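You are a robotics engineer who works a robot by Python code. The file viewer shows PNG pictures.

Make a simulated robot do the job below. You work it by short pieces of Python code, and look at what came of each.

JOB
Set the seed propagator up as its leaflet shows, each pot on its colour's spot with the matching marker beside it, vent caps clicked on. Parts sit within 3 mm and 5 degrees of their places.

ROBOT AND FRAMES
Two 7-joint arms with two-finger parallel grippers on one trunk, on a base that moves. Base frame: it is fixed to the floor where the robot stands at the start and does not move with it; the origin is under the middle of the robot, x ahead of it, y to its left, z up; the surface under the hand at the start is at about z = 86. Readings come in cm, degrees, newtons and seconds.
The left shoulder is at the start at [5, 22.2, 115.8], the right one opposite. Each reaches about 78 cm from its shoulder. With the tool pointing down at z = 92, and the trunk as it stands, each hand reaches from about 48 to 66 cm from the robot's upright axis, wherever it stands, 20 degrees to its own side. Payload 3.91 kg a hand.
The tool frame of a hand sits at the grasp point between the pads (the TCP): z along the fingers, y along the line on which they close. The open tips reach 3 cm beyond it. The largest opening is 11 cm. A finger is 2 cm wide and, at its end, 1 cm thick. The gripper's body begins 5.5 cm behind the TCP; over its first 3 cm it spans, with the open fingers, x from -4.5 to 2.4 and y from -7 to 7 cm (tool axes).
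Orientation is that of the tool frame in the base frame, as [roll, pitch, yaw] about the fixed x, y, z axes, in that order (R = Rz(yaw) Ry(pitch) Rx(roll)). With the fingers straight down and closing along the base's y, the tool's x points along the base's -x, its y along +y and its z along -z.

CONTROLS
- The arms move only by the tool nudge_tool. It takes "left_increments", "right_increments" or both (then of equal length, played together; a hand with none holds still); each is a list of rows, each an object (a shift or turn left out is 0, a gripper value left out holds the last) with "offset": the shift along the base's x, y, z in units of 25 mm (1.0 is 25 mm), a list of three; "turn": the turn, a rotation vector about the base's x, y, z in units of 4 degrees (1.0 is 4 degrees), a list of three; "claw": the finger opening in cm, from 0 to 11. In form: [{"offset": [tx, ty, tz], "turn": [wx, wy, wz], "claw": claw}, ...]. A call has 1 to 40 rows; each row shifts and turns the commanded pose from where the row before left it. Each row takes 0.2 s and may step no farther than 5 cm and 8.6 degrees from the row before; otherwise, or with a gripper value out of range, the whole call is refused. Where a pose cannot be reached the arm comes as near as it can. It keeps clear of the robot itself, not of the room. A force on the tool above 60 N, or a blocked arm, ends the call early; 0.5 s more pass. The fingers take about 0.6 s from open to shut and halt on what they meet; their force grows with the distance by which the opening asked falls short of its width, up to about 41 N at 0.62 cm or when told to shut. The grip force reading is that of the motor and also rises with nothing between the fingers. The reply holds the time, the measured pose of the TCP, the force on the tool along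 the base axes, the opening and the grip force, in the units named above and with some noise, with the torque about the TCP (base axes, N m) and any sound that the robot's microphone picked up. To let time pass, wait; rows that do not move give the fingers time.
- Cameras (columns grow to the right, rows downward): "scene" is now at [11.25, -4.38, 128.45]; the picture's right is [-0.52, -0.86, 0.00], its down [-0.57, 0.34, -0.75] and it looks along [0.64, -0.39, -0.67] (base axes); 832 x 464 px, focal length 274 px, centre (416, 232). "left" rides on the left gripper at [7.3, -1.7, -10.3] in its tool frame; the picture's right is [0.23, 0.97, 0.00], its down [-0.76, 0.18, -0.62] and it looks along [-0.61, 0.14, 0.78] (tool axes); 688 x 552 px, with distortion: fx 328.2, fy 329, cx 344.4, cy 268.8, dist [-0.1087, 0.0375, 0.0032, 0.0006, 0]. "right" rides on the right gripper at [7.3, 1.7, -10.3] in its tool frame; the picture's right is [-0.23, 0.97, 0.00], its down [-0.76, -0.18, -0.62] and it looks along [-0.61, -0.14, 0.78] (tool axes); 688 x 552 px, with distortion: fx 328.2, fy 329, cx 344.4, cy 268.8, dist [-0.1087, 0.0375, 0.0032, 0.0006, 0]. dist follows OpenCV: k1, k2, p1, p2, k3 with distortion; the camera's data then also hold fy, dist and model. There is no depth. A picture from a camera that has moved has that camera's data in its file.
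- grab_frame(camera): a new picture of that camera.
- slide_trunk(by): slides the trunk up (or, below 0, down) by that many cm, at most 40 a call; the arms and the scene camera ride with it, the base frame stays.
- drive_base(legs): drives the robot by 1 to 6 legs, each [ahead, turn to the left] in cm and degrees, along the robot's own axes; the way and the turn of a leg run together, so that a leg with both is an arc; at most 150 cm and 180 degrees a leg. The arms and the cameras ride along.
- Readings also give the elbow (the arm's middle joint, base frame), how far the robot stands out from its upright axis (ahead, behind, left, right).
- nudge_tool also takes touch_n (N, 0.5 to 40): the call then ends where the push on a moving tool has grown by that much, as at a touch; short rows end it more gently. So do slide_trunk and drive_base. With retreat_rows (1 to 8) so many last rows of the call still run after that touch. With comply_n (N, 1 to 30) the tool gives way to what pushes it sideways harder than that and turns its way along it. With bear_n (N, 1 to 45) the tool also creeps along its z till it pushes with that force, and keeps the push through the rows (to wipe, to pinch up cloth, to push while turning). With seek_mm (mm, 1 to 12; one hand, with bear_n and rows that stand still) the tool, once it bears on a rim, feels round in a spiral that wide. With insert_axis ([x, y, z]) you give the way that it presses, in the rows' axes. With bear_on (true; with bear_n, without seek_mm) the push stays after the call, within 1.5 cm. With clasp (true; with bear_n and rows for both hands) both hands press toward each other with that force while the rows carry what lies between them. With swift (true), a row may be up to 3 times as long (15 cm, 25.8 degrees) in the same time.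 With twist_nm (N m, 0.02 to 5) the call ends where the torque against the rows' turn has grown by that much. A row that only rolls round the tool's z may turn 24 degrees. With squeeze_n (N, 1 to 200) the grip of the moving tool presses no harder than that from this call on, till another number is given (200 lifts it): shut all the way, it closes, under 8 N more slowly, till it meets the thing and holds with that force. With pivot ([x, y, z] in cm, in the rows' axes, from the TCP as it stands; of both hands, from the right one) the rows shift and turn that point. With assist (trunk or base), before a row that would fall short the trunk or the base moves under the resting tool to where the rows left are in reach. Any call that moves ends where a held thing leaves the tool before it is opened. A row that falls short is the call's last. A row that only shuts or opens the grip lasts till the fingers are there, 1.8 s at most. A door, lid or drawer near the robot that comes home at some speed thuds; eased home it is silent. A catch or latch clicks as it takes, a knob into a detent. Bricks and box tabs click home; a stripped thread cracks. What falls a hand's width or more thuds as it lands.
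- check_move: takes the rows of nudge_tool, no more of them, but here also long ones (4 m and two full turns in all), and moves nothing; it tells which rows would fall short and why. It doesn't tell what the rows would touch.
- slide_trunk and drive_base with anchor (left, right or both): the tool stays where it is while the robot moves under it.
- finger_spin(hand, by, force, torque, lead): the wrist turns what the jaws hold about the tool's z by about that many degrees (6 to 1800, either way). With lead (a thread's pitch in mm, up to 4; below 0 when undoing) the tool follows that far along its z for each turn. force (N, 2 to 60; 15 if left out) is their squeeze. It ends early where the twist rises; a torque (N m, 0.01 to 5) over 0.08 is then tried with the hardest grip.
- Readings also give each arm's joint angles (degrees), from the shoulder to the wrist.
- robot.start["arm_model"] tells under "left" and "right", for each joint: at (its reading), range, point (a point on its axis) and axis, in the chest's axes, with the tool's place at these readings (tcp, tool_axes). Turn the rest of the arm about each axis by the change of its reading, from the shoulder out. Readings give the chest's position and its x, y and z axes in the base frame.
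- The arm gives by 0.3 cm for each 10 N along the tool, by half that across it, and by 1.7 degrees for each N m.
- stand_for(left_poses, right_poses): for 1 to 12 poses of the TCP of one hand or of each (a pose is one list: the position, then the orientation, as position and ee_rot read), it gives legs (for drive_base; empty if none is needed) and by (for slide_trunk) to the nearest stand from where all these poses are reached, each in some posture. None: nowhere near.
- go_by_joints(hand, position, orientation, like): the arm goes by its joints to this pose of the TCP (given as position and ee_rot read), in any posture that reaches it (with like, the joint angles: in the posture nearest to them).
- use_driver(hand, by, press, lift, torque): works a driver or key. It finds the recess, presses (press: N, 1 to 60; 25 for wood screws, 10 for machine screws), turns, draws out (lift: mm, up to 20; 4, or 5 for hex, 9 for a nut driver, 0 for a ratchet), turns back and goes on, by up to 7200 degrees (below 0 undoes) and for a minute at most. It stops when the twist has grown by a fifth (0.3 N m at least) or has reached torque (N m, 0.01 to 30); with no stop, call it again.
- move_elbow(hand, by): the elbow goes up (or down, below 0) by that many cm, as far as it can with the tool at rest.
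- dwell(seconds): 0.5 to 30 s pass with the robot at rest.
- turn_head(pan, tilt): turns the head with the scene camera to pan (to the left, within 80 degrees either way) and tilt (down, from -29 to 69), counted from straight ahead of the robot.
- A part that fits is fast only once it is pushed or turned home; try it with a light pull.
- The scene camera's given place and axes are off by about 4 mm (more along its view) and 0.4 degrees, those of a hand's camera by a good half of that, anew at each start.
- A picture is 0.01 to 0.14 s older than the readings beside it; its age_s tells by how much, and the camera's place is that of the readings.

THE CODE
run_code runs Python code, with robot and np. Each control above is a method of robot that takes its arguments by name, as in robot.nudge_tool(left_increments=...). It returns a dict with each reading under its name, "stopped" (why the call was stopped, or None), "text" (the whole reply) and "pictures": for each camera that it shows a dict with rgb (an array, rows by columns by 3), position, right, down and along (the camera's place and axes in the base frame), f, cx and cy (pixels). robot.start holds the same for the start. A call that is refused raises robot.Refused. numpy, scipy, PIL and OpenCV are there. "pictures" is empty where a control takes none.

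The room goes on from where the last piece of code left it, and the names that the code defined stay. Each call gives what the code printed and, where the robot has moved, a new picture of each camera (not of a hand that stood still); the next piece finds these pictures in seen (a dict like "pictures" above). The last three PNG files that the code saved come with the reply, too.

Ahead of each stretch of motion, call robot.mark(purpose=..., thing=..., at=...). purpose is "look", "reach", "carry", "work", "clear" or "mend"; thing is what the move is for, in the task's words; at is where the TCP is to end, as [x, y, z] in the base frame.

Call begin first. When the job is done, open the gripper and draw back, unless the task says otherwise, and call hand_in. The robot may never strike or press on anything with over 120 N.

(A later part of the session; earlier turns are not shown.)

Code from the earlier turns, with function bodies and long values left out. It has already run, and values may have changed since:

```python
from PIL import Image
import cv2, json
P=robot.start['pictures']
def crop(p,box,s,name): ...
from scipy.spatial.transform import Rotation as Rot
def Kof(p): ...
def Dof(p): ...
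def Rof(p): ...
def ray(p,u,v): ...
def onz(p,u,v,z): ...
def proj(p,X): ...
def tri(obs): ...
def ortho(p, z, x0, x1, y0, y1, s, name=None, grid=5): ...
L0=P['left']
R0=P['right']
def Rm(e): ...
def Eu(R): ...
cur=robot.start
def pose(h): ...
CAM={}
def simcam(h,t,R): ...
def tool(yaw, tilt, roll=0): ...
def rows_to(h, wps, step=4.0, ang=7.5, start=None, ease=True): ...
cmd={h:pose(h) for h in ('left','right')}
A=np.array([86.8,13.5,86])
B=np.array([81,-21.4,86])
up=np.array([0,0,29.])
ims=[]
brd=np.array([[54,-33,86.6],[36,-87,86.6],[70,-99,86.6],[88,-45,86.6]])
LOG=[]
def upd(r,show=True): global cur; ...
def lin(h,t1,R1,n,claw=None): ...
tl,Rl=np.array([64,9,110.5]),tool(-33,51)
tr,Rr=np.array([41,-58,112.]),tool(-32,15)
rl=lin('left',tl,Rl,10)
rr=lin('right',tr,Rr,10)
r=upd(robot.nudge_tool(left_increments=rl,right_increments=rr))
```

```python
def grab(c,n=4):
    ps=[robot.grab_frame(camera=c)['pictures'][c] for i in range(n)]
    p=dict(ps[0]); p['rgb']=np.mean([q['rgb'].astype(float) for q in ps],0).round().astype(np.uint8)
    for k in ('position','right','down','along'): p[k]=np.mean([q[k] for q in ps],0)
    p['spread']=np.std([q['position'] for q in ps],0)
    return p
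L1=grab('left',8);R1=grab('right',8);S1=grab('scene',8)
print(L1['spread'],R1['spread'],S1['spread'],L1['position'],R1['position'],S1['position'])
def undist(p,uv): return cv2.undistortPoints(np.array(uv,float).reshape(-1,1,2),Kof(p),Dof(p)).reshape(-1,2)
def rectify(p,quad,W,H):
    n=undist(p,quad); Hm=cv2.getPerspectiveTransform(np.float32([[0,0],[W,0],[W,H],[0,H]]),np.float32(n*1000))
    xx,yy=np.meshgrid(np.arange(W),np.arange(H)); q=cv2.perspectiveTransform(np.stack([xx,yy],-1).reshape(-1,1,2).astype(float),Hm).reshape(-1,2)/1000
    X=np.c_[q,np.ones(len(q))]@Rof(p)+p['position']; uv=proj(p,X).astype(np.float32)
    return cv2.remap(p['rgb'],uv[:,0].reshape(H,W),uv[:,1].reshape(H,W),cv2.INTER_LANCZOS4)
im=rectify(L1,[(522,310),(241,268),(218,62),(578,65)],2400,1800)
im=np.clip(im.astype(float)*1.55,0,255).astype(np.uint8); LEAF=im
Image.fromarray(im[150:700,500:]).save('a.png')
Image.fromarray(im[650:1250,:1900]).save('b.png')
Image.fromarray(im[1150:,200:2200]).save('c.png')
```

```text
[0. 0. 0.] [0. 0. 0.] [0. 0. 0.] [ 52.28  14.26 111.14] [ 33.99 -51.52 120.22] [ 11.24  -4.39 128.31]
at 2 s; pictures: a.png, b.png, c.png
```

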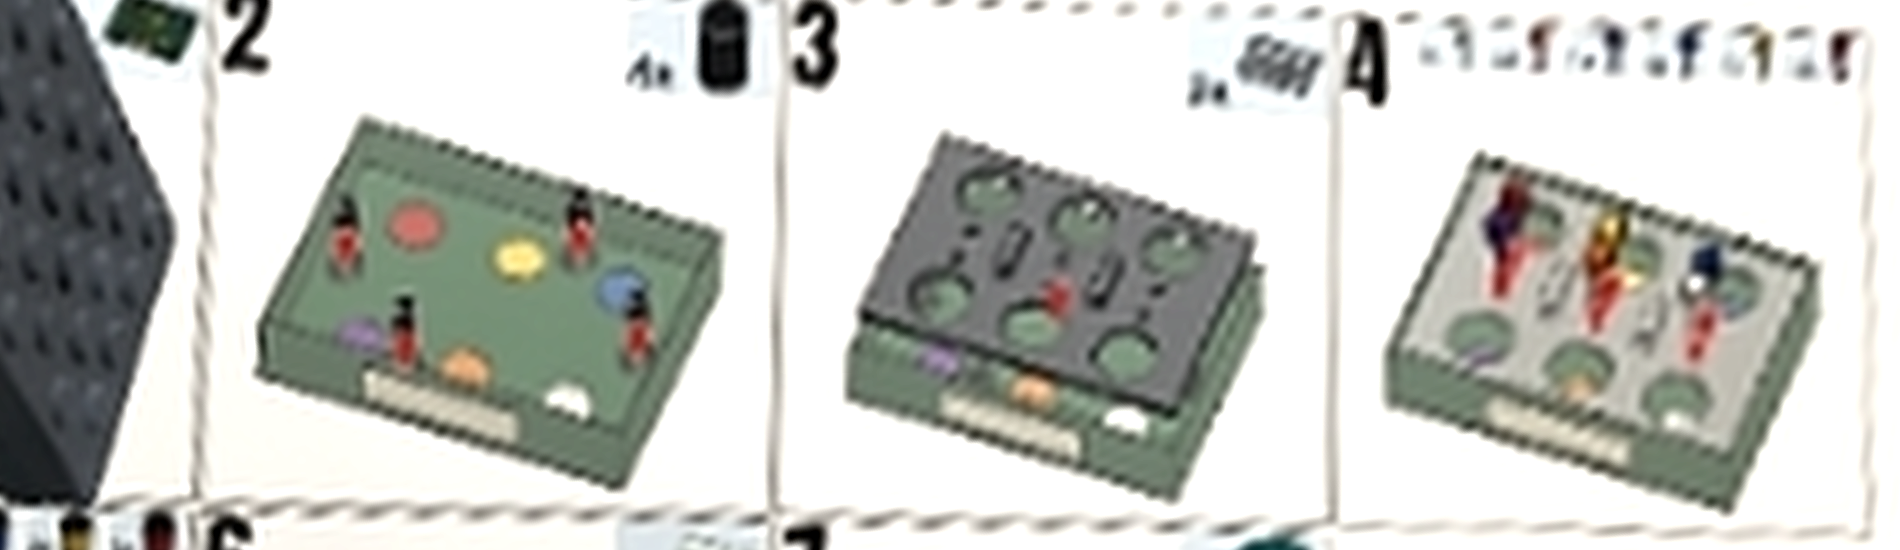

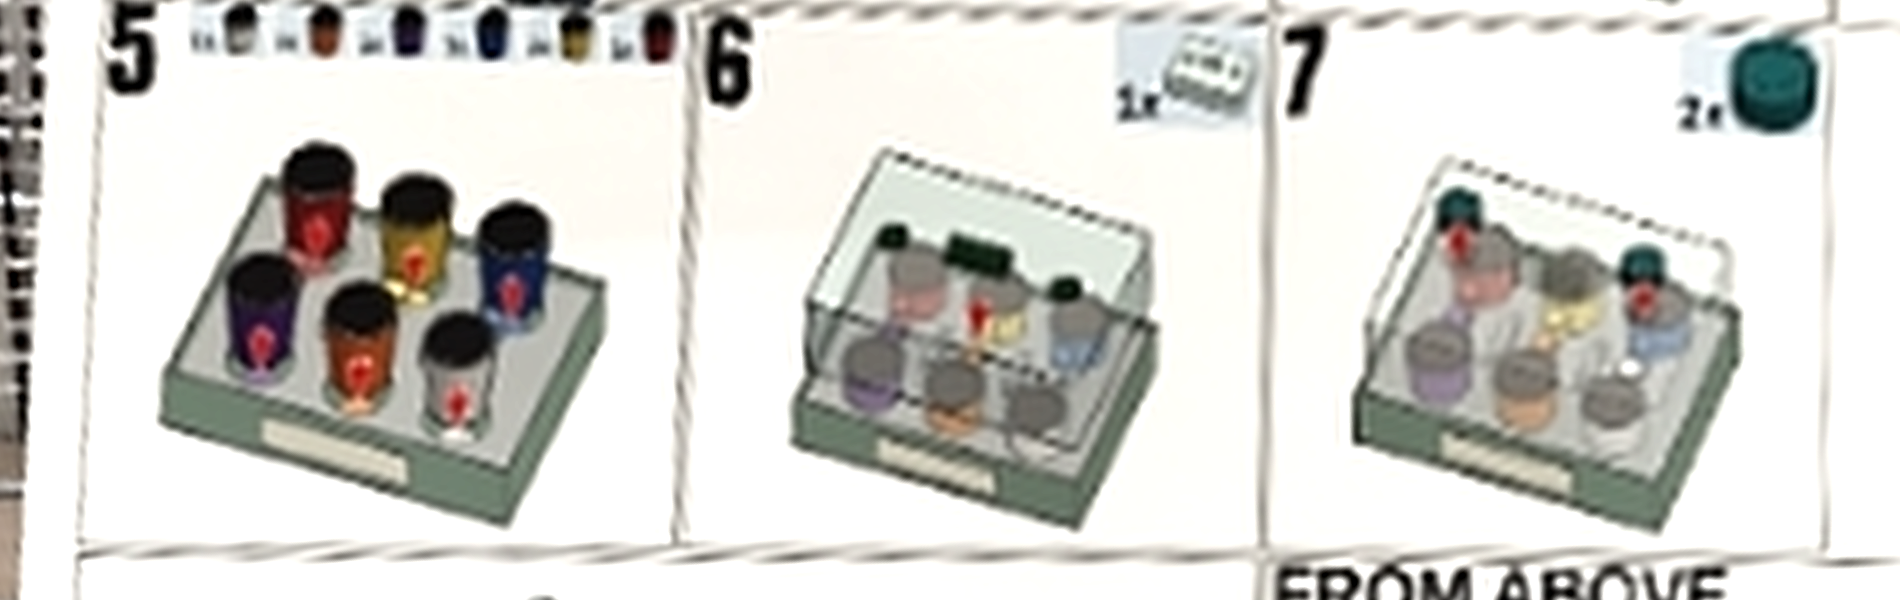

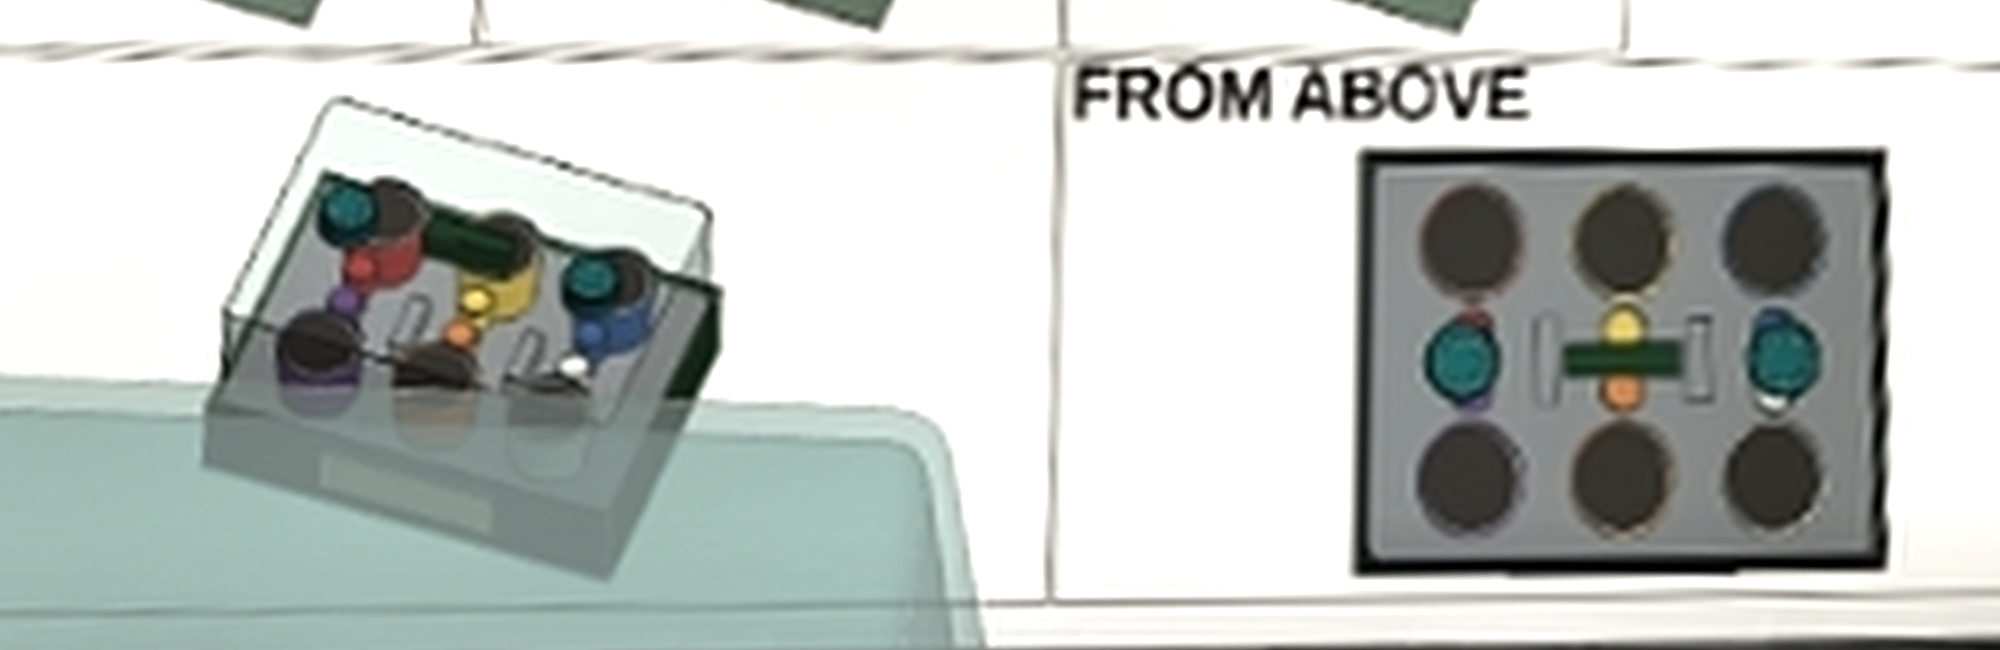

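```python
def zoom(p,box,s,name,gain=1.,tick=10,pts=None,lines=None):
    x0,y0,x1,y1=box
    im=cv2.resize(p['rgb'][y0:y1,x0:x1],None,fx=s,fy=s,interpolation=cv2.INTER_CUBIC)
    im=np.ascontiguousarray((255*np.clip(im/255.,0,1)**(1/gain)).astype(np.uint8))
    T=lambda uv:((np.array(uv)-[x0,y0]+.5)*s-.5)
    for u in range(-(-x0//tick)*tick,x1,tick):
        c=int(T([u,0])[0]); cv2.line(im,(c,0),(c,6),(255,0,0),1)
        if u%(2*tick)==0: cv2.putText(im,str(u),(c-10,18),0,.4,(255,0,0),1)
    for v in range(-(-y0//tick)*tick,y1,tick):
        c=int(T([0,v])[1]); cv2.line(im,(0,c),(6,c),(255,0,0),1)
        if v%(2*tick)==0: cv2.putText(im,str(v),(8,c+4),0,.4,(255,0,0),1)
    if lines:
        for l in lines:
            cv2.polylines(im,[(T(proj(p,l))*16).astype(np.int32)],False,(0,255,255),1,cv2.LINE_AA,4)
    if pts is not None:
        for q in T(proj(p,pts)): cv2.drawMarker(im,(int(round(q[0])),int(round(q[1]))),(255,0,255),0,9,1)
    if name: Image.fromarray(im).save(name)
    return im
zoom(R1,(130,60,440,340),4,'a.png',1.4)
zoom(R1,(370,20,670,300),4,'b.png',1.4)
zoom(S1,(395,110,635,225),6,'c.png',1.2)
```

```text
at 2 s; pictures: a.png, b.png, c.png
```

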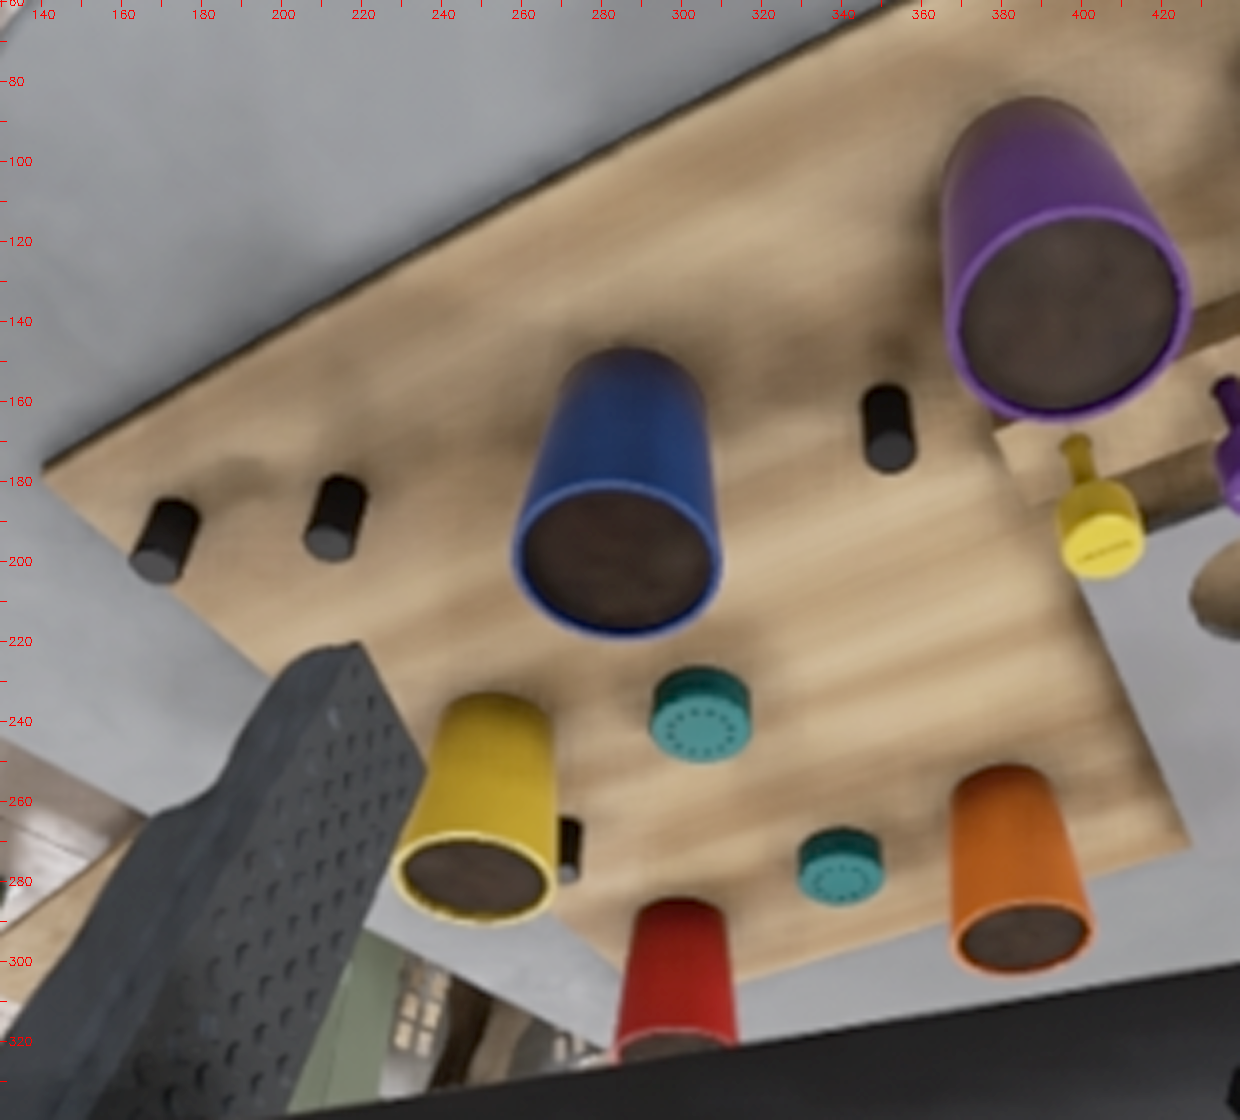

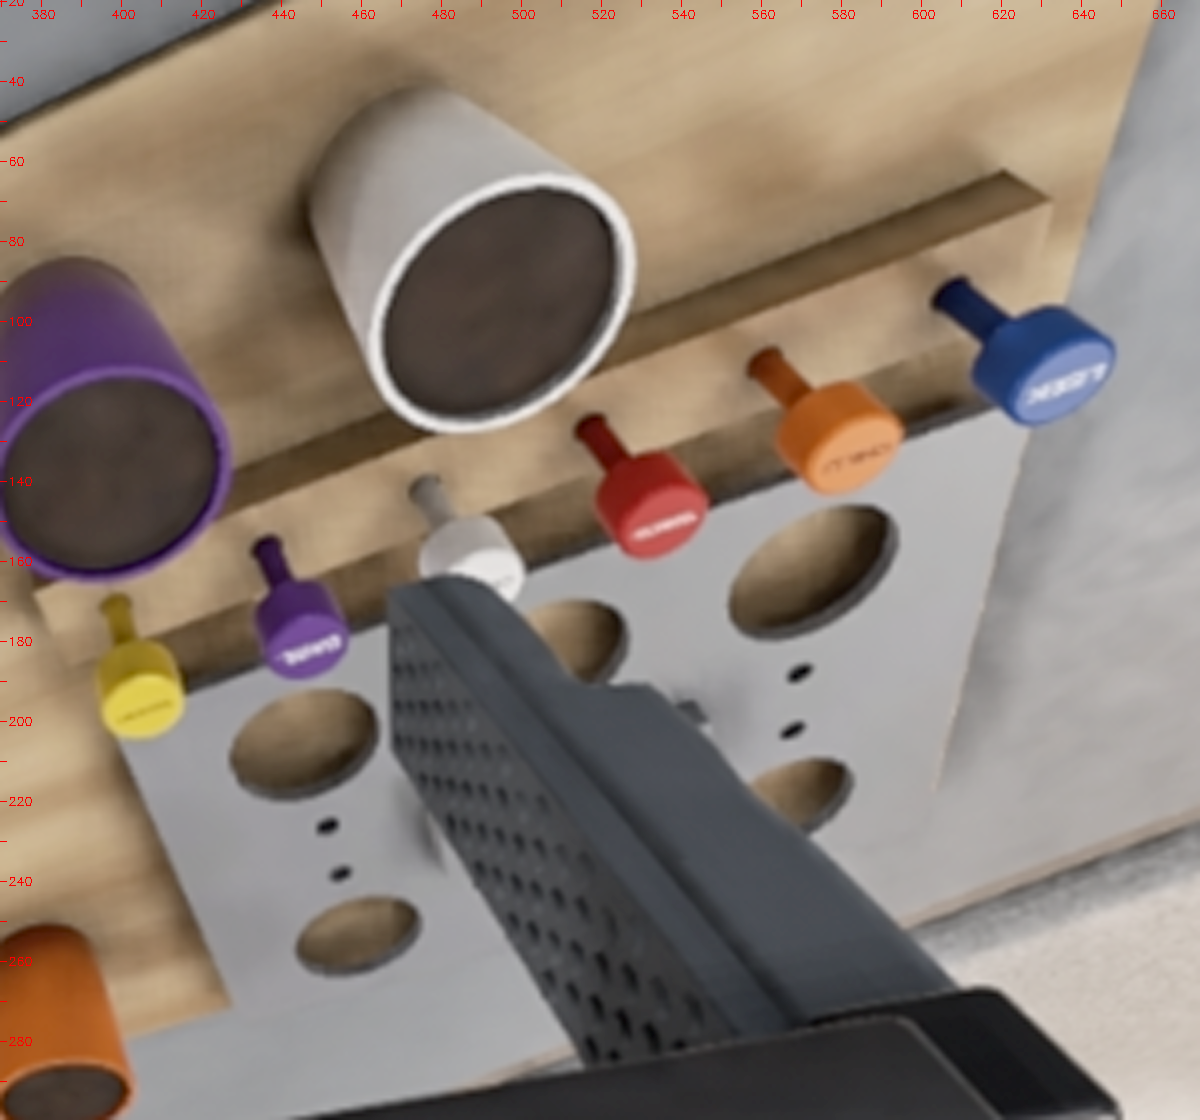

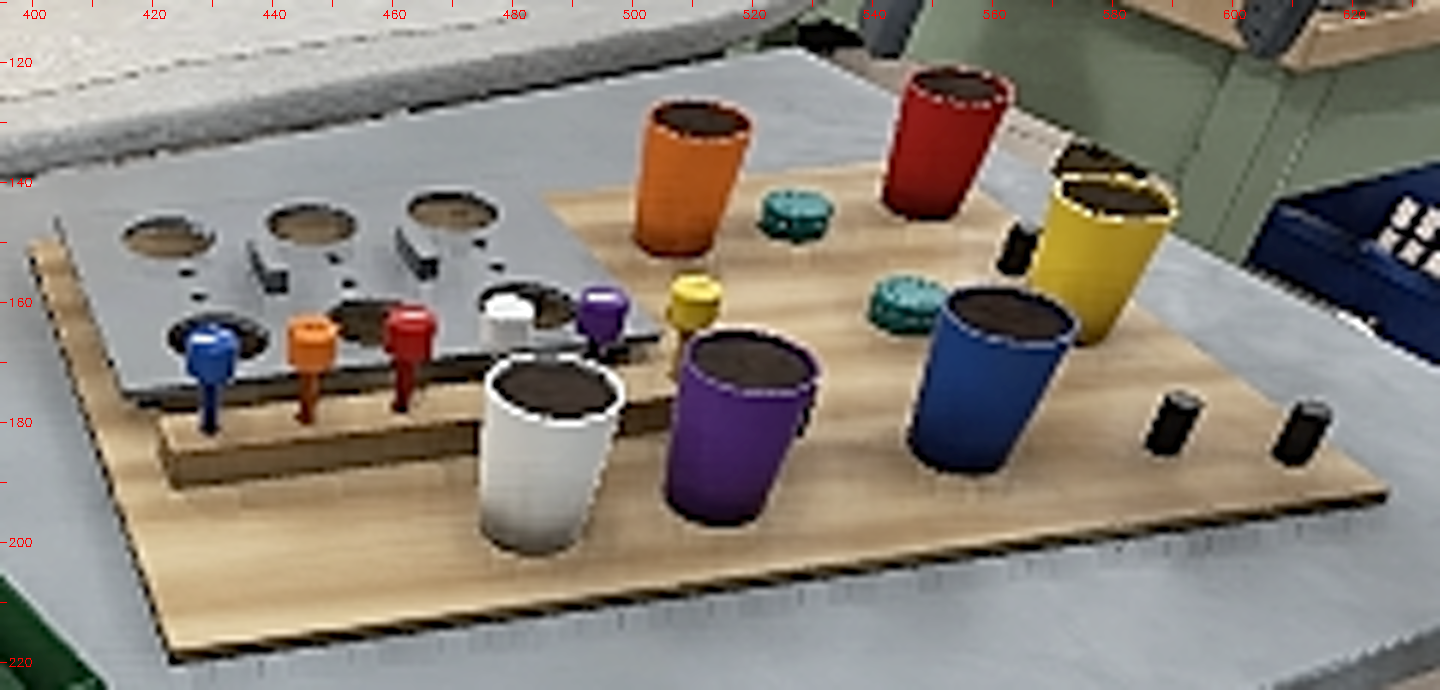

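```python
F={
'corner_nr':[(S1,625.7,191.5),(R1,140.5,177.5)],
'postA_top':[(S1,613,177.8),(R1,168.5,200.3)],
'postB_top':[(S1,591.3,176),(R1,212.5,195)],
'postC_top':[(R1,351.8,172),(S1,529,173)],
'postD_top':[(S1,565.5,147.3),(R1,271.3,277.5)],
'white':[(S1,487,174),(R1,494.5,95.3)],
'purple':[(S1,520,170),(R1,396.3,138.2)],
'blue':[(S1,563,162),(R1,283.8,199.5)],
'yellow':[(S1,580.7,142.3),(R1,248.5,279)],
'orange':[(S1,511.5,129.6),(R1,385,294)],
'cap1':[(S1,546.3,158.7),(R1,304.5,243)],
'cap2':[(S1,527.5,143.7),(R1,339.5,280.3)],
'm_blue':[(S1,429.8,165.5),(R1,634.5,115)],
'm_orange':[(S1,446.5,163.8),(R1,582,133)],
'm_red':[(S1,463,162),(R1,534.3,150.5)],
'm_purple':[(S1,495.3,158.8),(R1,445.7,181.5)],
'm_yellow':[(S1,510.7,157.2),(R1,405,196)],
'h1':[(S1,427.5,159),(R1,569.5,188)],
'h2':[(S1,425.5,155),(R1,567.5,202)],
'h5':[(S1,477.4,154.1),(R1,451.3,226)],
'h6':[(S1,474.4,150.2),(R1,454.5,238)],
'H_bl':[(S1,470,144.8),(R1,459,253.5)],
'H_fl':[(S1,431,165.8),(R1,573,162.5)],
'rail':[(S1,421,179.5),(R1,632,70)],
}
G={}
for k,o in F.items():
    G[k],e=tri(o); print(k,G[k],e)
print('red',onz(S1,554.5,124,G['orange'][2]))
zoom(S1,(10,175,260,320),6,'a.png',1.2)
zoom(S1,(240,170,425,310),7,'b.png',1.4)
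zoom(L0,(115,145,410,335),5,'c.png',1.6)
```

```text
corner_nr [ 34.63 -82.82  88.55] [0.15, 0.15]
postA_top [ 38.23 -81.09  91.34] [0.27, 0.27]
postB_top [ 41.73 -77.25  91.23] [0.31, 0.31]
postC_top [ 51.64 -64.99  90.66] [0.43, 0.43]
postD_top [ 55.83 -85.58  91.55] [0.46, 0.46]
white [ 52.55 -49.86  94.26] [0.47, 0.47]
purple [ 49.69 -58.07  94.45] [0.42, 0.42]
blue [ 46.35 -69.75  95.1 ] [0.37, 0.37]
yellow [ 50.45 -82.4   95.96] [0.38, 0.38]
orange [ 69.26 -75.24  94.3 ] [0.6, 0.6]
cap1 [ 56.3  -78.45  89.32] [0.53, 0.53]
cap2 [ 66.97 -82.19  89.01] [0.61, 0.61]
m_blue [ 64.23 -40.83  93.62] [0.48, 0.48]
m_orange [ 62.67 -45.07  93.61] [0.53, 0.53]
m_red [ 61.15 -49.34  93.67] [0.53, 0.53]
m_purple [ 57.85 -57.71  93.86] [0.54, 0.54]
m_yellow [ 56.21 -61.77  93.99] [0.56, 0.56]
h1 [ 75.41 -47.52  88.82] [0.51, 0.51]
h2 [ 78.05 -48.48  88.76] [0.53, 0.53]
h5 [ 69.64 -62.5   89.04] [0.58, 0.58]
h6 [ 72.3  -63.51  89.02] [0.57, 0.57]
H_bl [ 76.23 -64.92  88.97] [0.58, 0.58]
H_fl [ 71.13 -45.98  88.93] [0.49, 0.49]
rail [ 63.75 -38.4   89.79] [1.19, 1.19]
red [ 66.45 -91.87  94.3 ]
at 2 s; pictures: a.png, b.png, c.png
```

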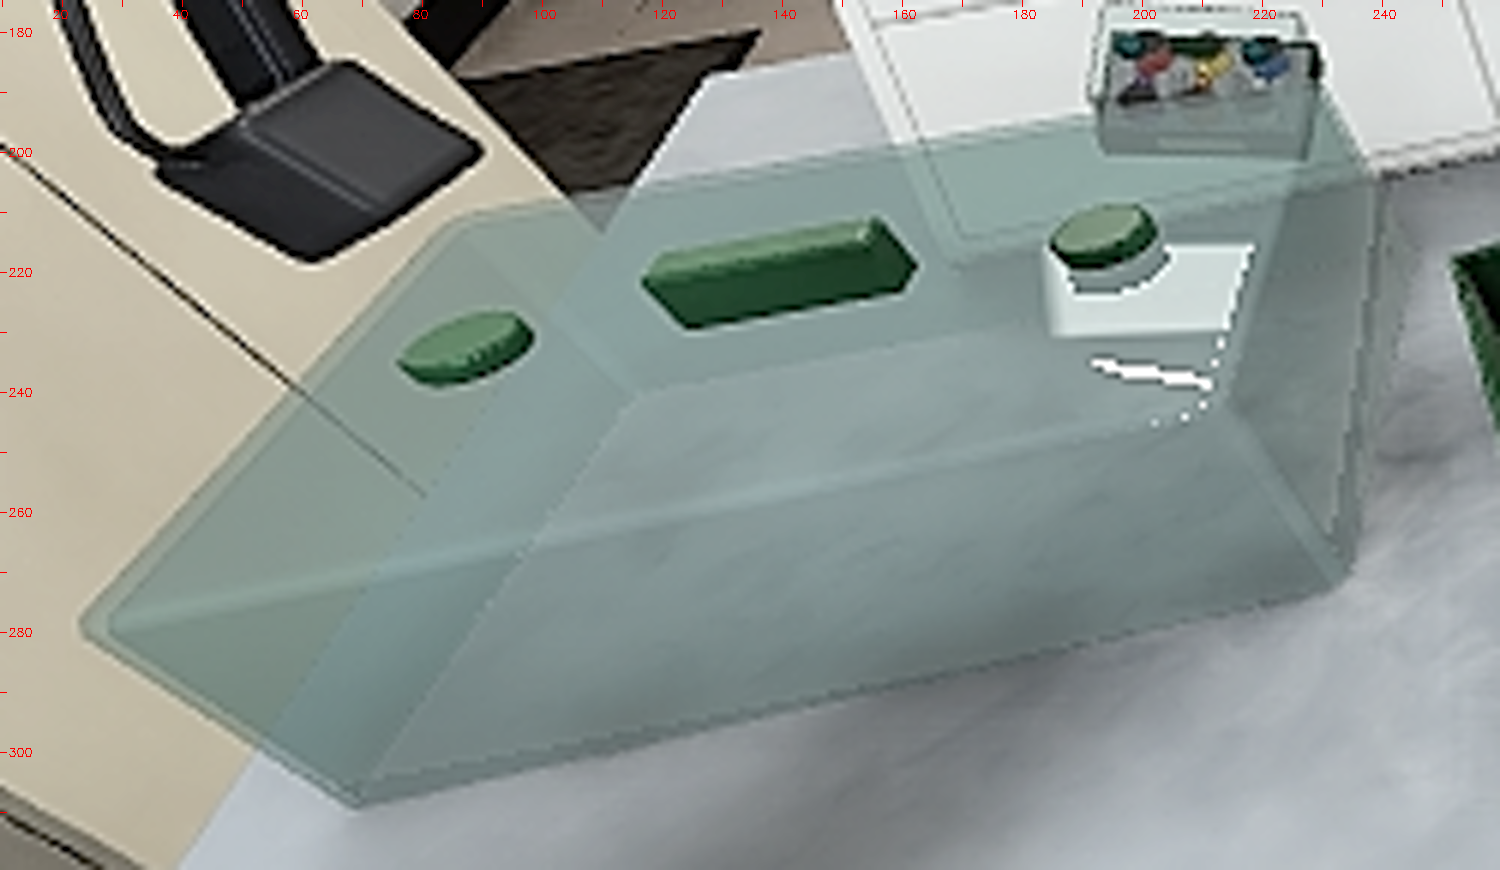

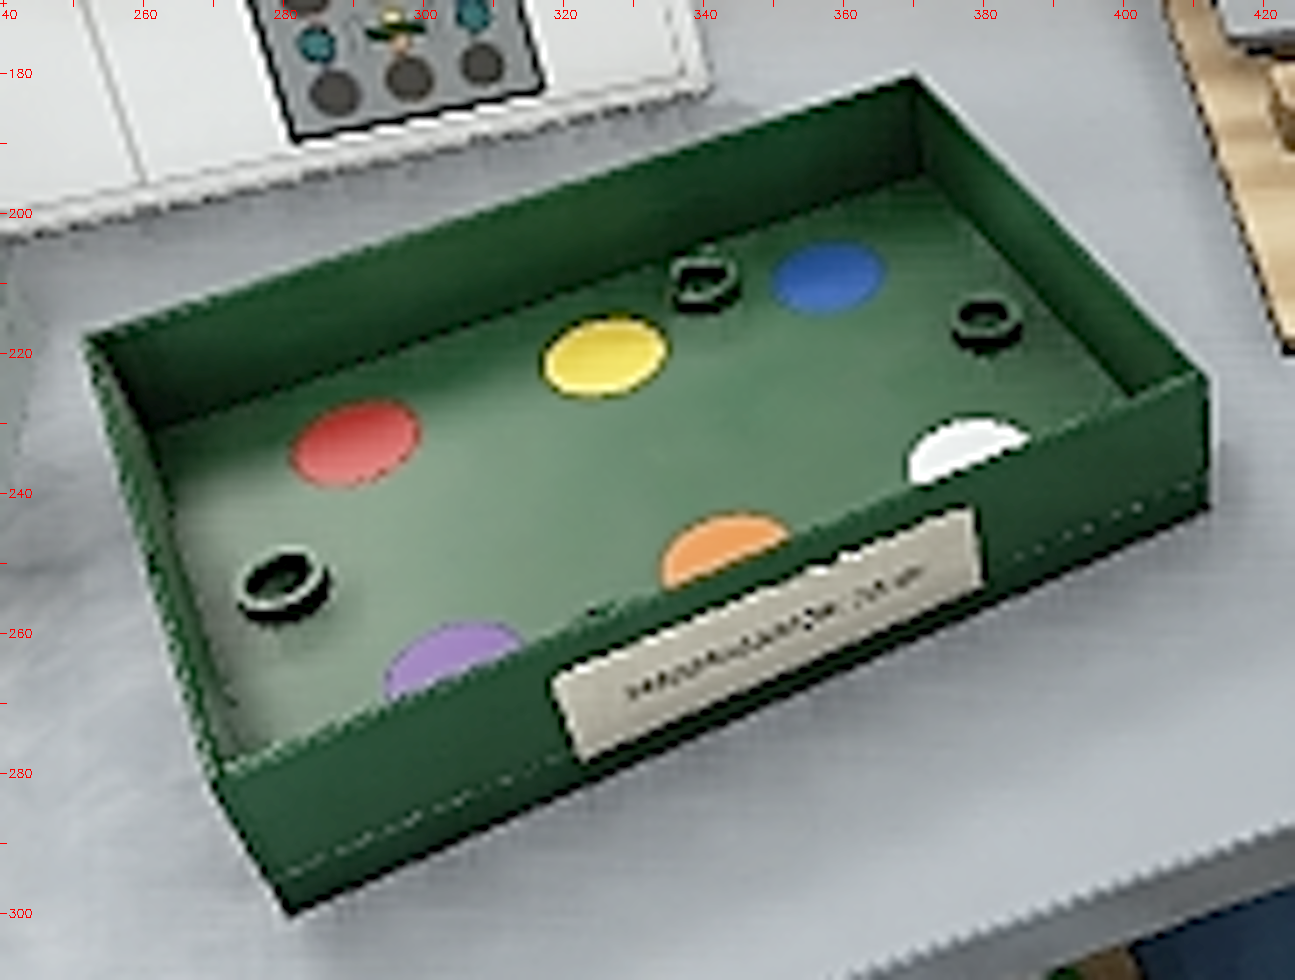

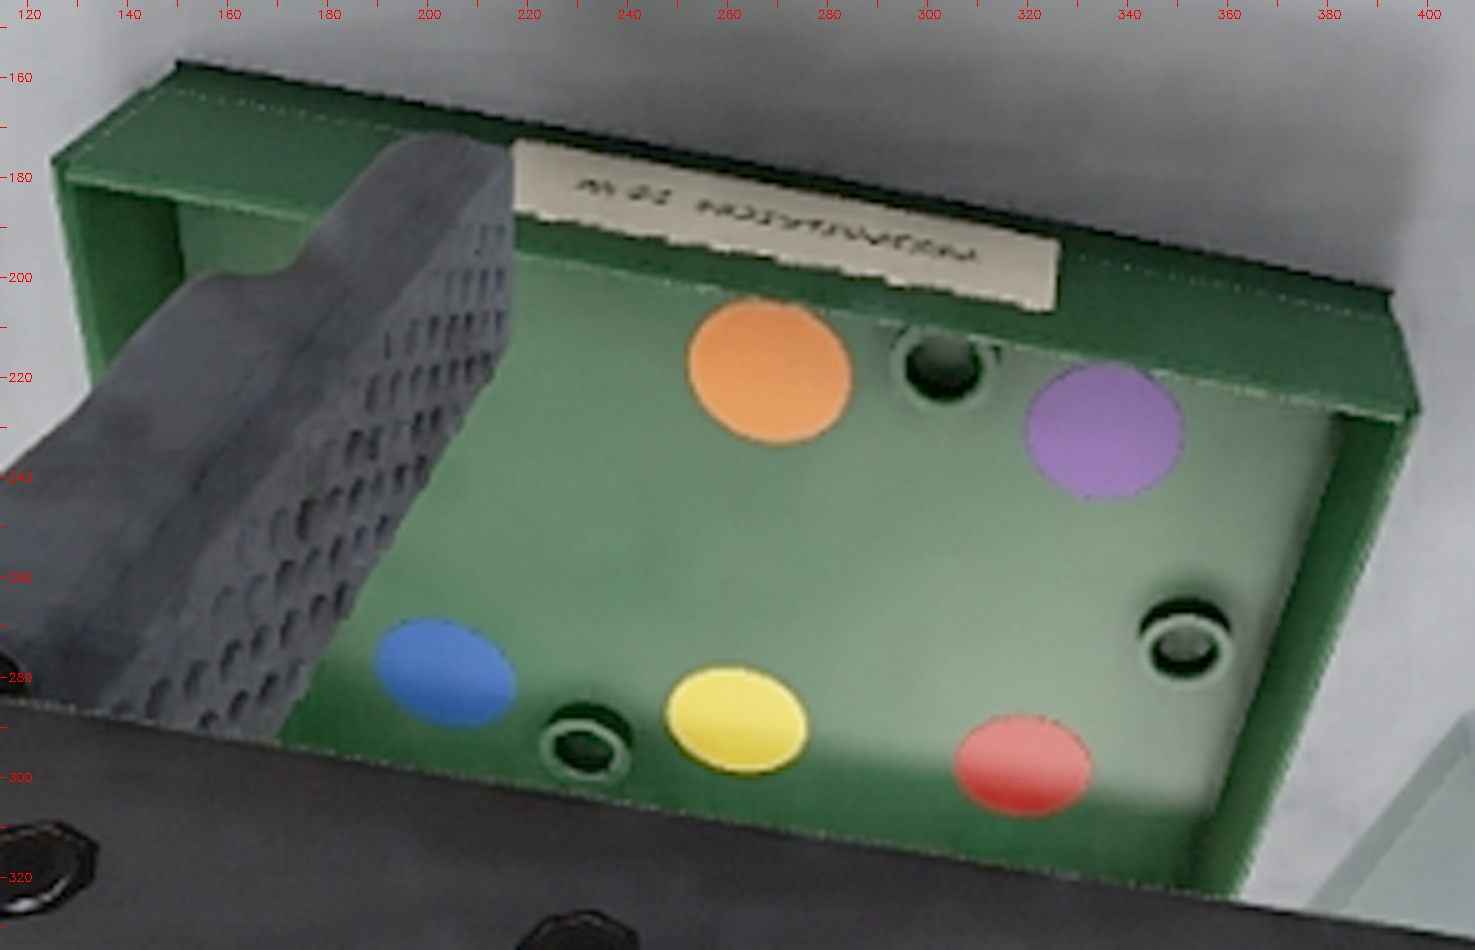

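```python
th=np.radians(np.arange(-90,91,5))
circ=lambda c,r,z:np.stack([c[0]+r*np.cos(th),c[1]+r*np.sin(th),np.full(len(th),z)],1)
zoom(R0,(0,0,688,220),2,'a.png',1.5,20,lines=[circ((0,0),29.3,5),circ((0,0),29.3,30)])
zoom(S1,(0,180,700,464),2,'b.png',1.5,20,lines=[circ((0,0),29.3,5),circ((0,0),29.3,30)])
zoom(L0,(0,0,688,280),2,'c.png',1.5,20,lines=[circ((0,0),29.3,5),circ((0,0),29.3,30)])
AM=robot.start['arm_model']
def fk(h,q,full=False):
    m=AM[h]; R=np.eye(3); t=np.zeros(3); pts=[];axs=[]
    for i in range(7):
        a=np.array(m['axis'][i]);a=a/np.linalg.norm(a);p=np.array(m['point'][i])
        pts.append(R@p+t);axs.append(R@a)
        Ri=Rot.from_rotvec(a*np.radians(q[i]-m['at'][i])).as_matrix()
        t=R@(p-Ri@p)+t; R=R@Ri
    out=(R@np.array(m['tcp'])+t,R@np.array(m['tool_axes']).T)
    return out+(np.array(pts),np.array(axs)) if full else out
for h in ('left','right'):
    t,R=fk(h,cur[h+'_joint angles']); print(t+cur['chest position'],Eu(R),cur[h+'_position'])
best=0
for q4 in (2,5,10,15,20,30,40):
    q=np.array(cur['right_joint angles']);q[3]=q4;pts=fk('right',q,True)[2];print(q4,np.linalg.norm(pts[5]-pts[1]))
```

```text
[ 63.88   8.85 110.35] [179.93  50.91 146.87] [63.84, 8.8, 110.44]
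[ 41.08 -58.11 112.06] [-179.92   14.81  147.88] [40.99, -58.1, 112.13]
2 58.62082691816724
5 58.67882701422338
10 58.686142951606605
15 58.581776641983744
20 58.365926914253656
30 57.601633701663516
40 56.399085025210866
at 2 s; pictures: a.png, b.png, c.png
```

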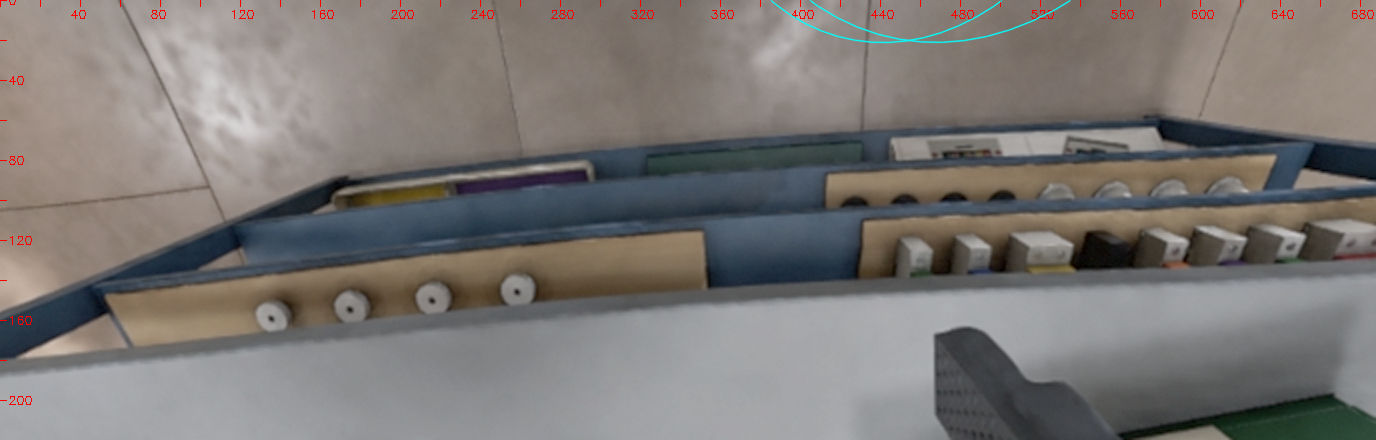

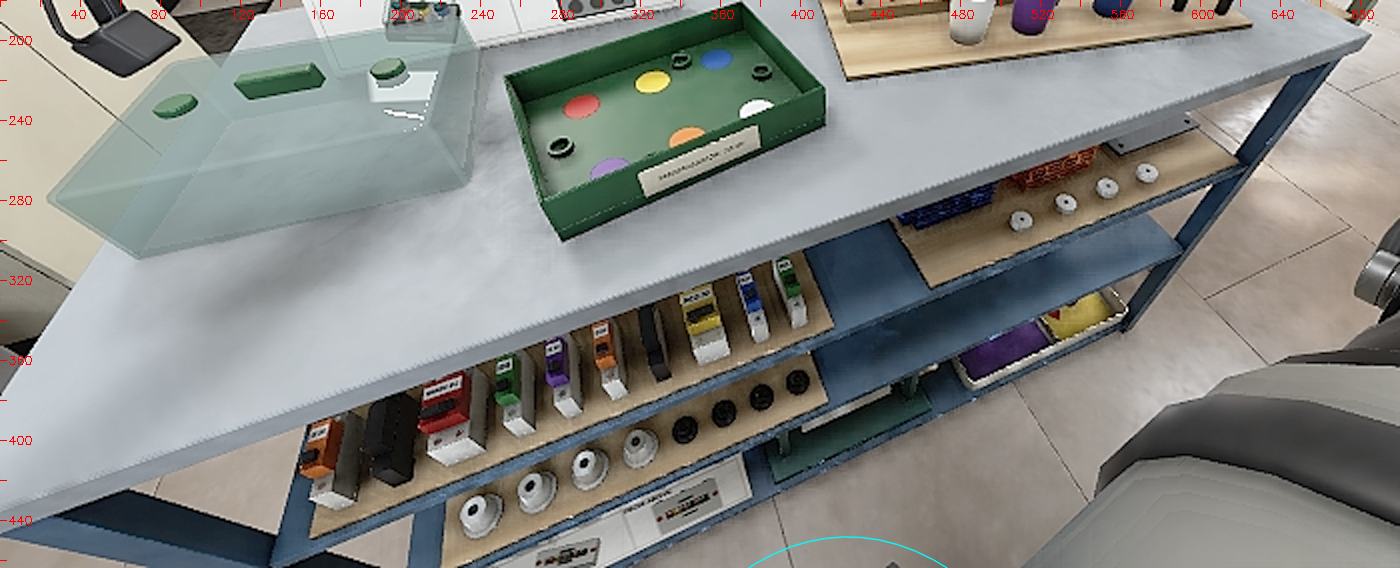

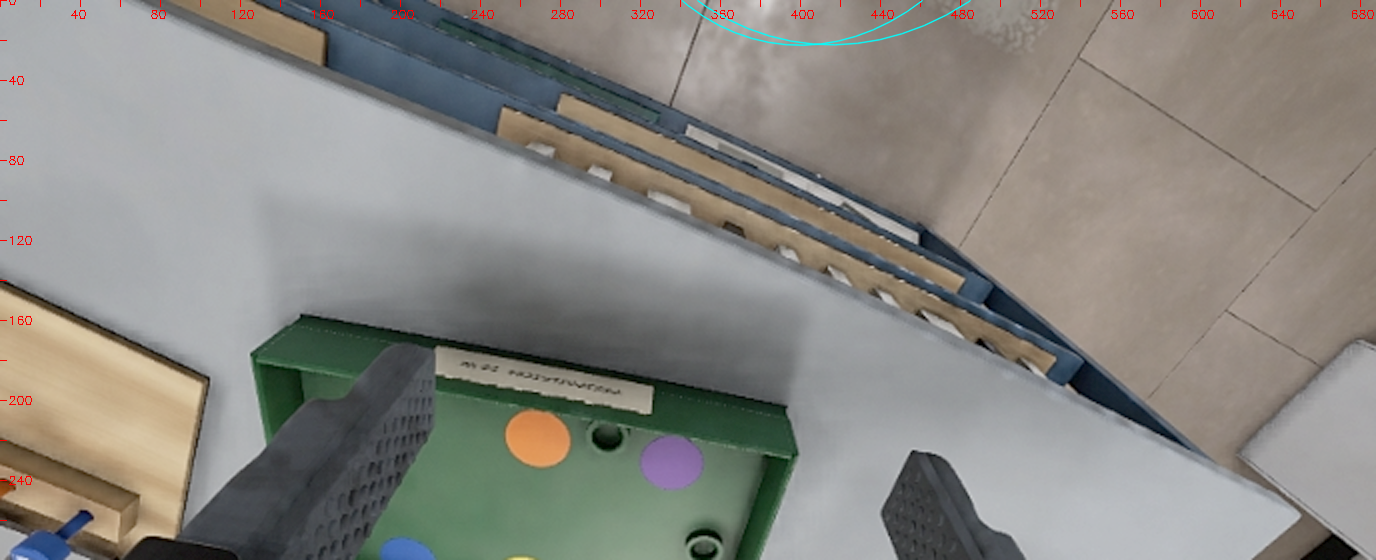

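```python
print('feet',onz(R0,173,89,0),onz(R0,579,59,0),onz(L0,460,112,0),onz(S1,563,346,0))
print('edge',onz(R0,10,185,86),onz(R0,340,152,86),onz(R0,680,137,86),onz(L0,648,257,86),onz(L0,240,68,86),onz(S1,685,198,86))
print('shelf',tri([(S1,619,263),(R0,49,143)]),tri([(S1,590,305),(R0,119,113)]))
for z in (5,10,20,30,40): print('dark',onz(S1,446,461,z))
def ik(h,t,R,q0,w=None,it=60):
    m=AM[h]; rg=np.array(m['range']); q=np.array(q0,float)
    for i in range(it):
        tc,Rc,pts,axs=fk(h,q,True)
        e=np.r_[t-tc,20*Rot.from_matrix(R@Rc.T).as_rotvec()]
        if np.linalg.norm(e)<.01: break
        J=np.r_[np.cross(axs,tc-pts).T,20*axs.T]
        free=np.ones(7)
        for k in range(3):
            Jf=J*free; dq=np.degrees(Jf.T@np.linalg.solve(Jf@Jf.T+4*np.eye(6),e)); dq*=min(1,12/max(1e-9,abs(dq).max()))
            bad=((q+dq<rg[:,0]+3)&(dq<0))|((q+dq>rg[:,1]-3)&(dq>0))
            if not bad.any(): break
            free[bad]=0
        q=np.clip(q+dq,rg[:,0]+3,rg[:,1]-3)
    return q,np.linalg.norm(e)
def Rz(a): return Rot.from_euler('z',a,degrees=True).as_matrix()
tg={'sockL':(59.7,-1.3),'red spot':(65.3,-4.7),'markR':(61.2,-4.6),'redpot':(66.3,-90.5),'postD':(57,-87),'cap2':(67.5,-83),'orange':(69.5,-75.5),'plate':(74,-55.5),'postA':(38.5,-83)}
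for cx,cy,hd in [(3,-30,0),(3,-30,20),(3,-31,30),(3,-33,40),(2.5,-35,50),(2,-38,60),(1,-45,80)]:
    sh=np.array([cx,cy,0])+Rz(hd)@[5,-22.2,0]
    print((cx,cy,hd),sh[:2],{k:round(float(np.linalg.norm(np.array(v)-sh[:2])),1) for k,v in tg.items()})
```

```text
feet [ 26.98 -95.1    0.  ] [48.37 39.56  0.  ] [48.43 36.74 -0.  ] [ 27.63 -96.66   0.  ]
edge [ 28.27 -76.87  86.  ] [ 34.6  -36.84  86.  ] [40.54  0.26 86.  ] [47.52 38.74 86.  ] [ 38.11 -17.42  86.  ] [ 26.17 -98.14  86.  ]
shelf (array([ 27.2 , -89.05,  64.1 ]), [0.65, 0.65]) (array([ 27.18, -90.33,  39.93]), [0.39, 0.39])
dark [ 21.42 -22.74   5.  ]
dark [ 21.   -21.99  10.  ]
dark [ 20.18 -20.51  20.  ]
dark [ 19.35 -19.02  30.  ]
dark [ 18.53 -17.53  40.  ]
(3, -30, 0) [  8.  -52.2] {'sockL': 72.6, 'red spot': 74.4, 'markR': 71.4, 'redpot': 69.8, 'postD': 60.1, 'cap2': 67.0, 'orange': 65.8, 'plate': 66.1, 'postA': 43.3}
(3, -30, 20) [ 15.29 -49.15] {'sockL': 65.3, 'red spot': 66.9, 'markR': 64.0, 'redpot': 65.7, 'postD': 56.3, 'cap2': 62.2, 'orange': 60.3, 'plate': 59.1, 'postA': 41.0}
(3, -31, 30) [ 18.43 -47.73] {'sockL': 62.1, 'red spot': 63.6, 'markR': 60.7, 'redpot': 64.2, 'postD': 55.0, 'cap2': 60.4, 'orange': 58.1, 'plate': 56.1, 'postA': 40.6}
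(3, -33, 40) [ 21.1  -46.79] {'sockL': 59.7, 'red spot': 61.0, 'markR': 58.2, 'redpot': 62.9, 'postD': 53.9, 'cap2': 58.9, 'orange': 56.3, 'plate': 53.6, 'postA': 40.2}
(2.5, -35, 50) [ 22.72 -45.44] {'sockL': 57.6, 'red spot': 58.9, 'markR': 56.1, 'redpot': 62.7, 'postD': 53.9, 'cap2': 58.4, 'orange': 55.6, 'plate': 52.3, 'postA': 40.7}
(2, -38, 60) [ 23.73 -44.77] {'sockL': 56.4, 'red spot': 57.7, 'markR': 54.9, 'redpot': 62.5, 'postD': 53.8, 'cap2': 58.1, 'orange': 55.1, 'plate': 51.4, 'postA': 41.0}
(1, -45, 80) [ 23.73 -43.93] {'sockL': 55.8, 'red spot': 57.2, 'markR': 54.3, 'redpot': 63.1, 'postD': 54.4, 'cap2': 58.7, 'orange': 55.6, 'plate': 51.6, 'postA': 41.8}
at 2 s; pictures: none, as the robot has not moved
```

```python
def longrows(wps,start):
    t,R=start;rows=[]
    for t1,R1 in wps:
        t1=np.array(t1,float);rv=Rot.from_matrix(R1@R.T).as_rotvec(degrees=True)
        rows.append(dict(offset=list((t1-t)/2.5),turn=list(rv/4)));t,R=t1,R1
    return rows
jobs={'postA':((38.5,-83,91.3),-80,(59.7,-1.3,92),40,12),
'postD':((57,-87,91.3),-60,(60,-24,92),0,5),
'plate':((74,-55.5,92),-20,(60,-12.7,93.5),0,0),
'mblue':((64.3,-41,95),-20,(61.3,-21,96),0,0),
'mred':((61.2,-49.4,95),-20,(61.3,-4.6,96),0,12),
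'redpot':((66.3,-90.5,95),-50,(65.3,-4.7,95),35,24),
'cap2':((67.5,-83,90.5),-45,(60,-4.6,103),30,15)}
def test(c,hd,names=None):
    T=lambda p,R:(Rz(-hd)@(np.array(p,float)-[c[0],c[1],0]),Rz(-hd)@R)
    for k,(a,ya,b,yb,tl) in jobs.items():
        if names and k not in names: continue
        up=lambda p:(p[0],p[1],max(104,p[2]+3))
        mid=(np.array(up(a))+up(b))/2
        w=[T(up(a),tool(ya,tl)),T(a,tool(ya,tl)),T(up(a),tool(ya,tl)),T(mid,tool((ya+yb)/2,tl)),T(up(b),tool(yb,tl)),T(b,tool(yb,tl))]
        print(c,hd,k,robot.check_move(right_increments=longrows(w,cmd['right']))['text'][:260])
test((3,-31.5),32)
test((2.5,-34),45)
```

```text
(3, -31.5) 32 postA every row is in reach
(3, -31.5) 32 postD every row is in reach
(3, -31.5) 32 plate right hand would fall short: row 5, 6 (row 5: joint 1, 2 at its end (1 is at the shoulder); short by 11.5 cm and 5.0 degrees; another posture of the arm reaches the last pose; with assist the robot looks for a place from which the rows are in reach)
(3, -31.5) 32 mblue right hand would fall short: row 5, 6 (row 5: joint 1, 2 at its end (1 is at the shoulder); short by 1.2 cm and 1.0 degrees; another posture of the arm reaches the last pose; with assist the robot looks for a place from which the rows are in reach)
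(3, -31.5) 32 mred right hand would fall short: row 5, 6 (row 5: joint 1, 2 at its end (1 is at the shoulder); short by 16.3 cm and 7.0 degrees; another posture of the arm reaches the last pose; with assist the robot looks for a place from which the rows are in reach)
(3, -31.5) 32 redpot every row is in reach
(3, -31.5) 32 cap2 right hand would fall short: row 5, 6 (row 5: joint 1, 2 at its end (1 is at the shoulder); short by 14.4 cm and 13.0 degrees; another posture of the arm reaches the last pose; with assist the robot looks for a place from which the rows are in reach)
(2.5, -34) 45 postA right hand would fall short: row 1, 2, 3, 4 (row 1: joint 2, 6 at its end (1 is at the shoulder); short by 9.6 cm and 18.0 degrees; another posture of the arm reaches the last pose; with assist the robot looks for a place from which the rows are in reach)
(2.5, -34) 45 postD every row is in reach
(2.5, -34) 45 plate right hand would fall short: row 6 (row 6: joint 1, 2 at its end (1 is at the shoulder); short by 9.4 cm and 0.0 degrees; another posture of the arm reaches the last pose; with assist the robot looks for a place from which the rows are in reach)
(2.5, -34) 45 mblue every row is in reach
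(2.5, -34) 45 mred every row is in reach
(2.5, -34) 45 redpot every row is in reach
(2.5, -34) 45 cap2 right hand would fall short: row 5, 6 (row 5: joint 1, 2 at its end (1 is at the shoulder); short by 5.3 cm and 5.0 degrees; another posture of the arm reaches the last pose; with assist the robot looks for a place from which the rows are in reach)
at 2 s; pictures: scene
```

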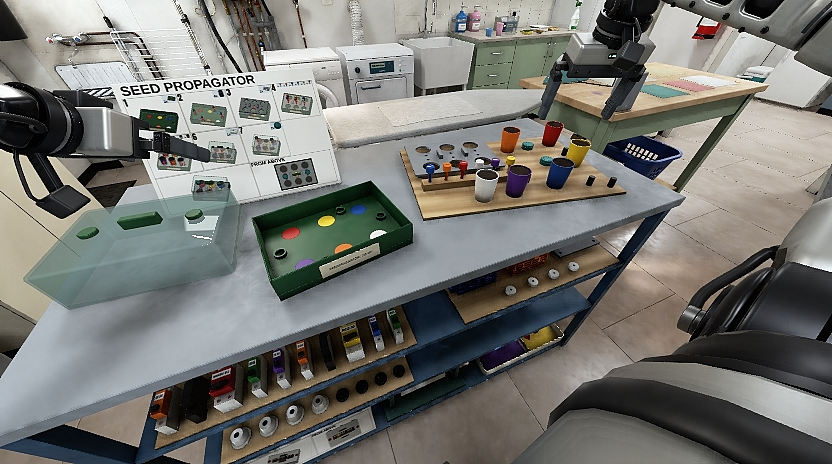

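```python
ims=[ortho(p,0,-60,160,-180,180,2,None,20) for p in (S1,L0,R0,R1)]
Image.fromarray(np.vstack([np.hstack(ims[:2]),np.hstack(ims[2:])])).save('a.png')
print(onz(L0,619,228,0),onz(L0,682,170,0),onz(S1,0,357,0),onz(S1,18,352,0))
```

```text
[ 74.38 128.97   0.  ] [ 44.81 134.4    0.  ] [159.78 132.29   0.  ] [158.77 126.08   0.  ]
at 2 s; pictures: a.png
```

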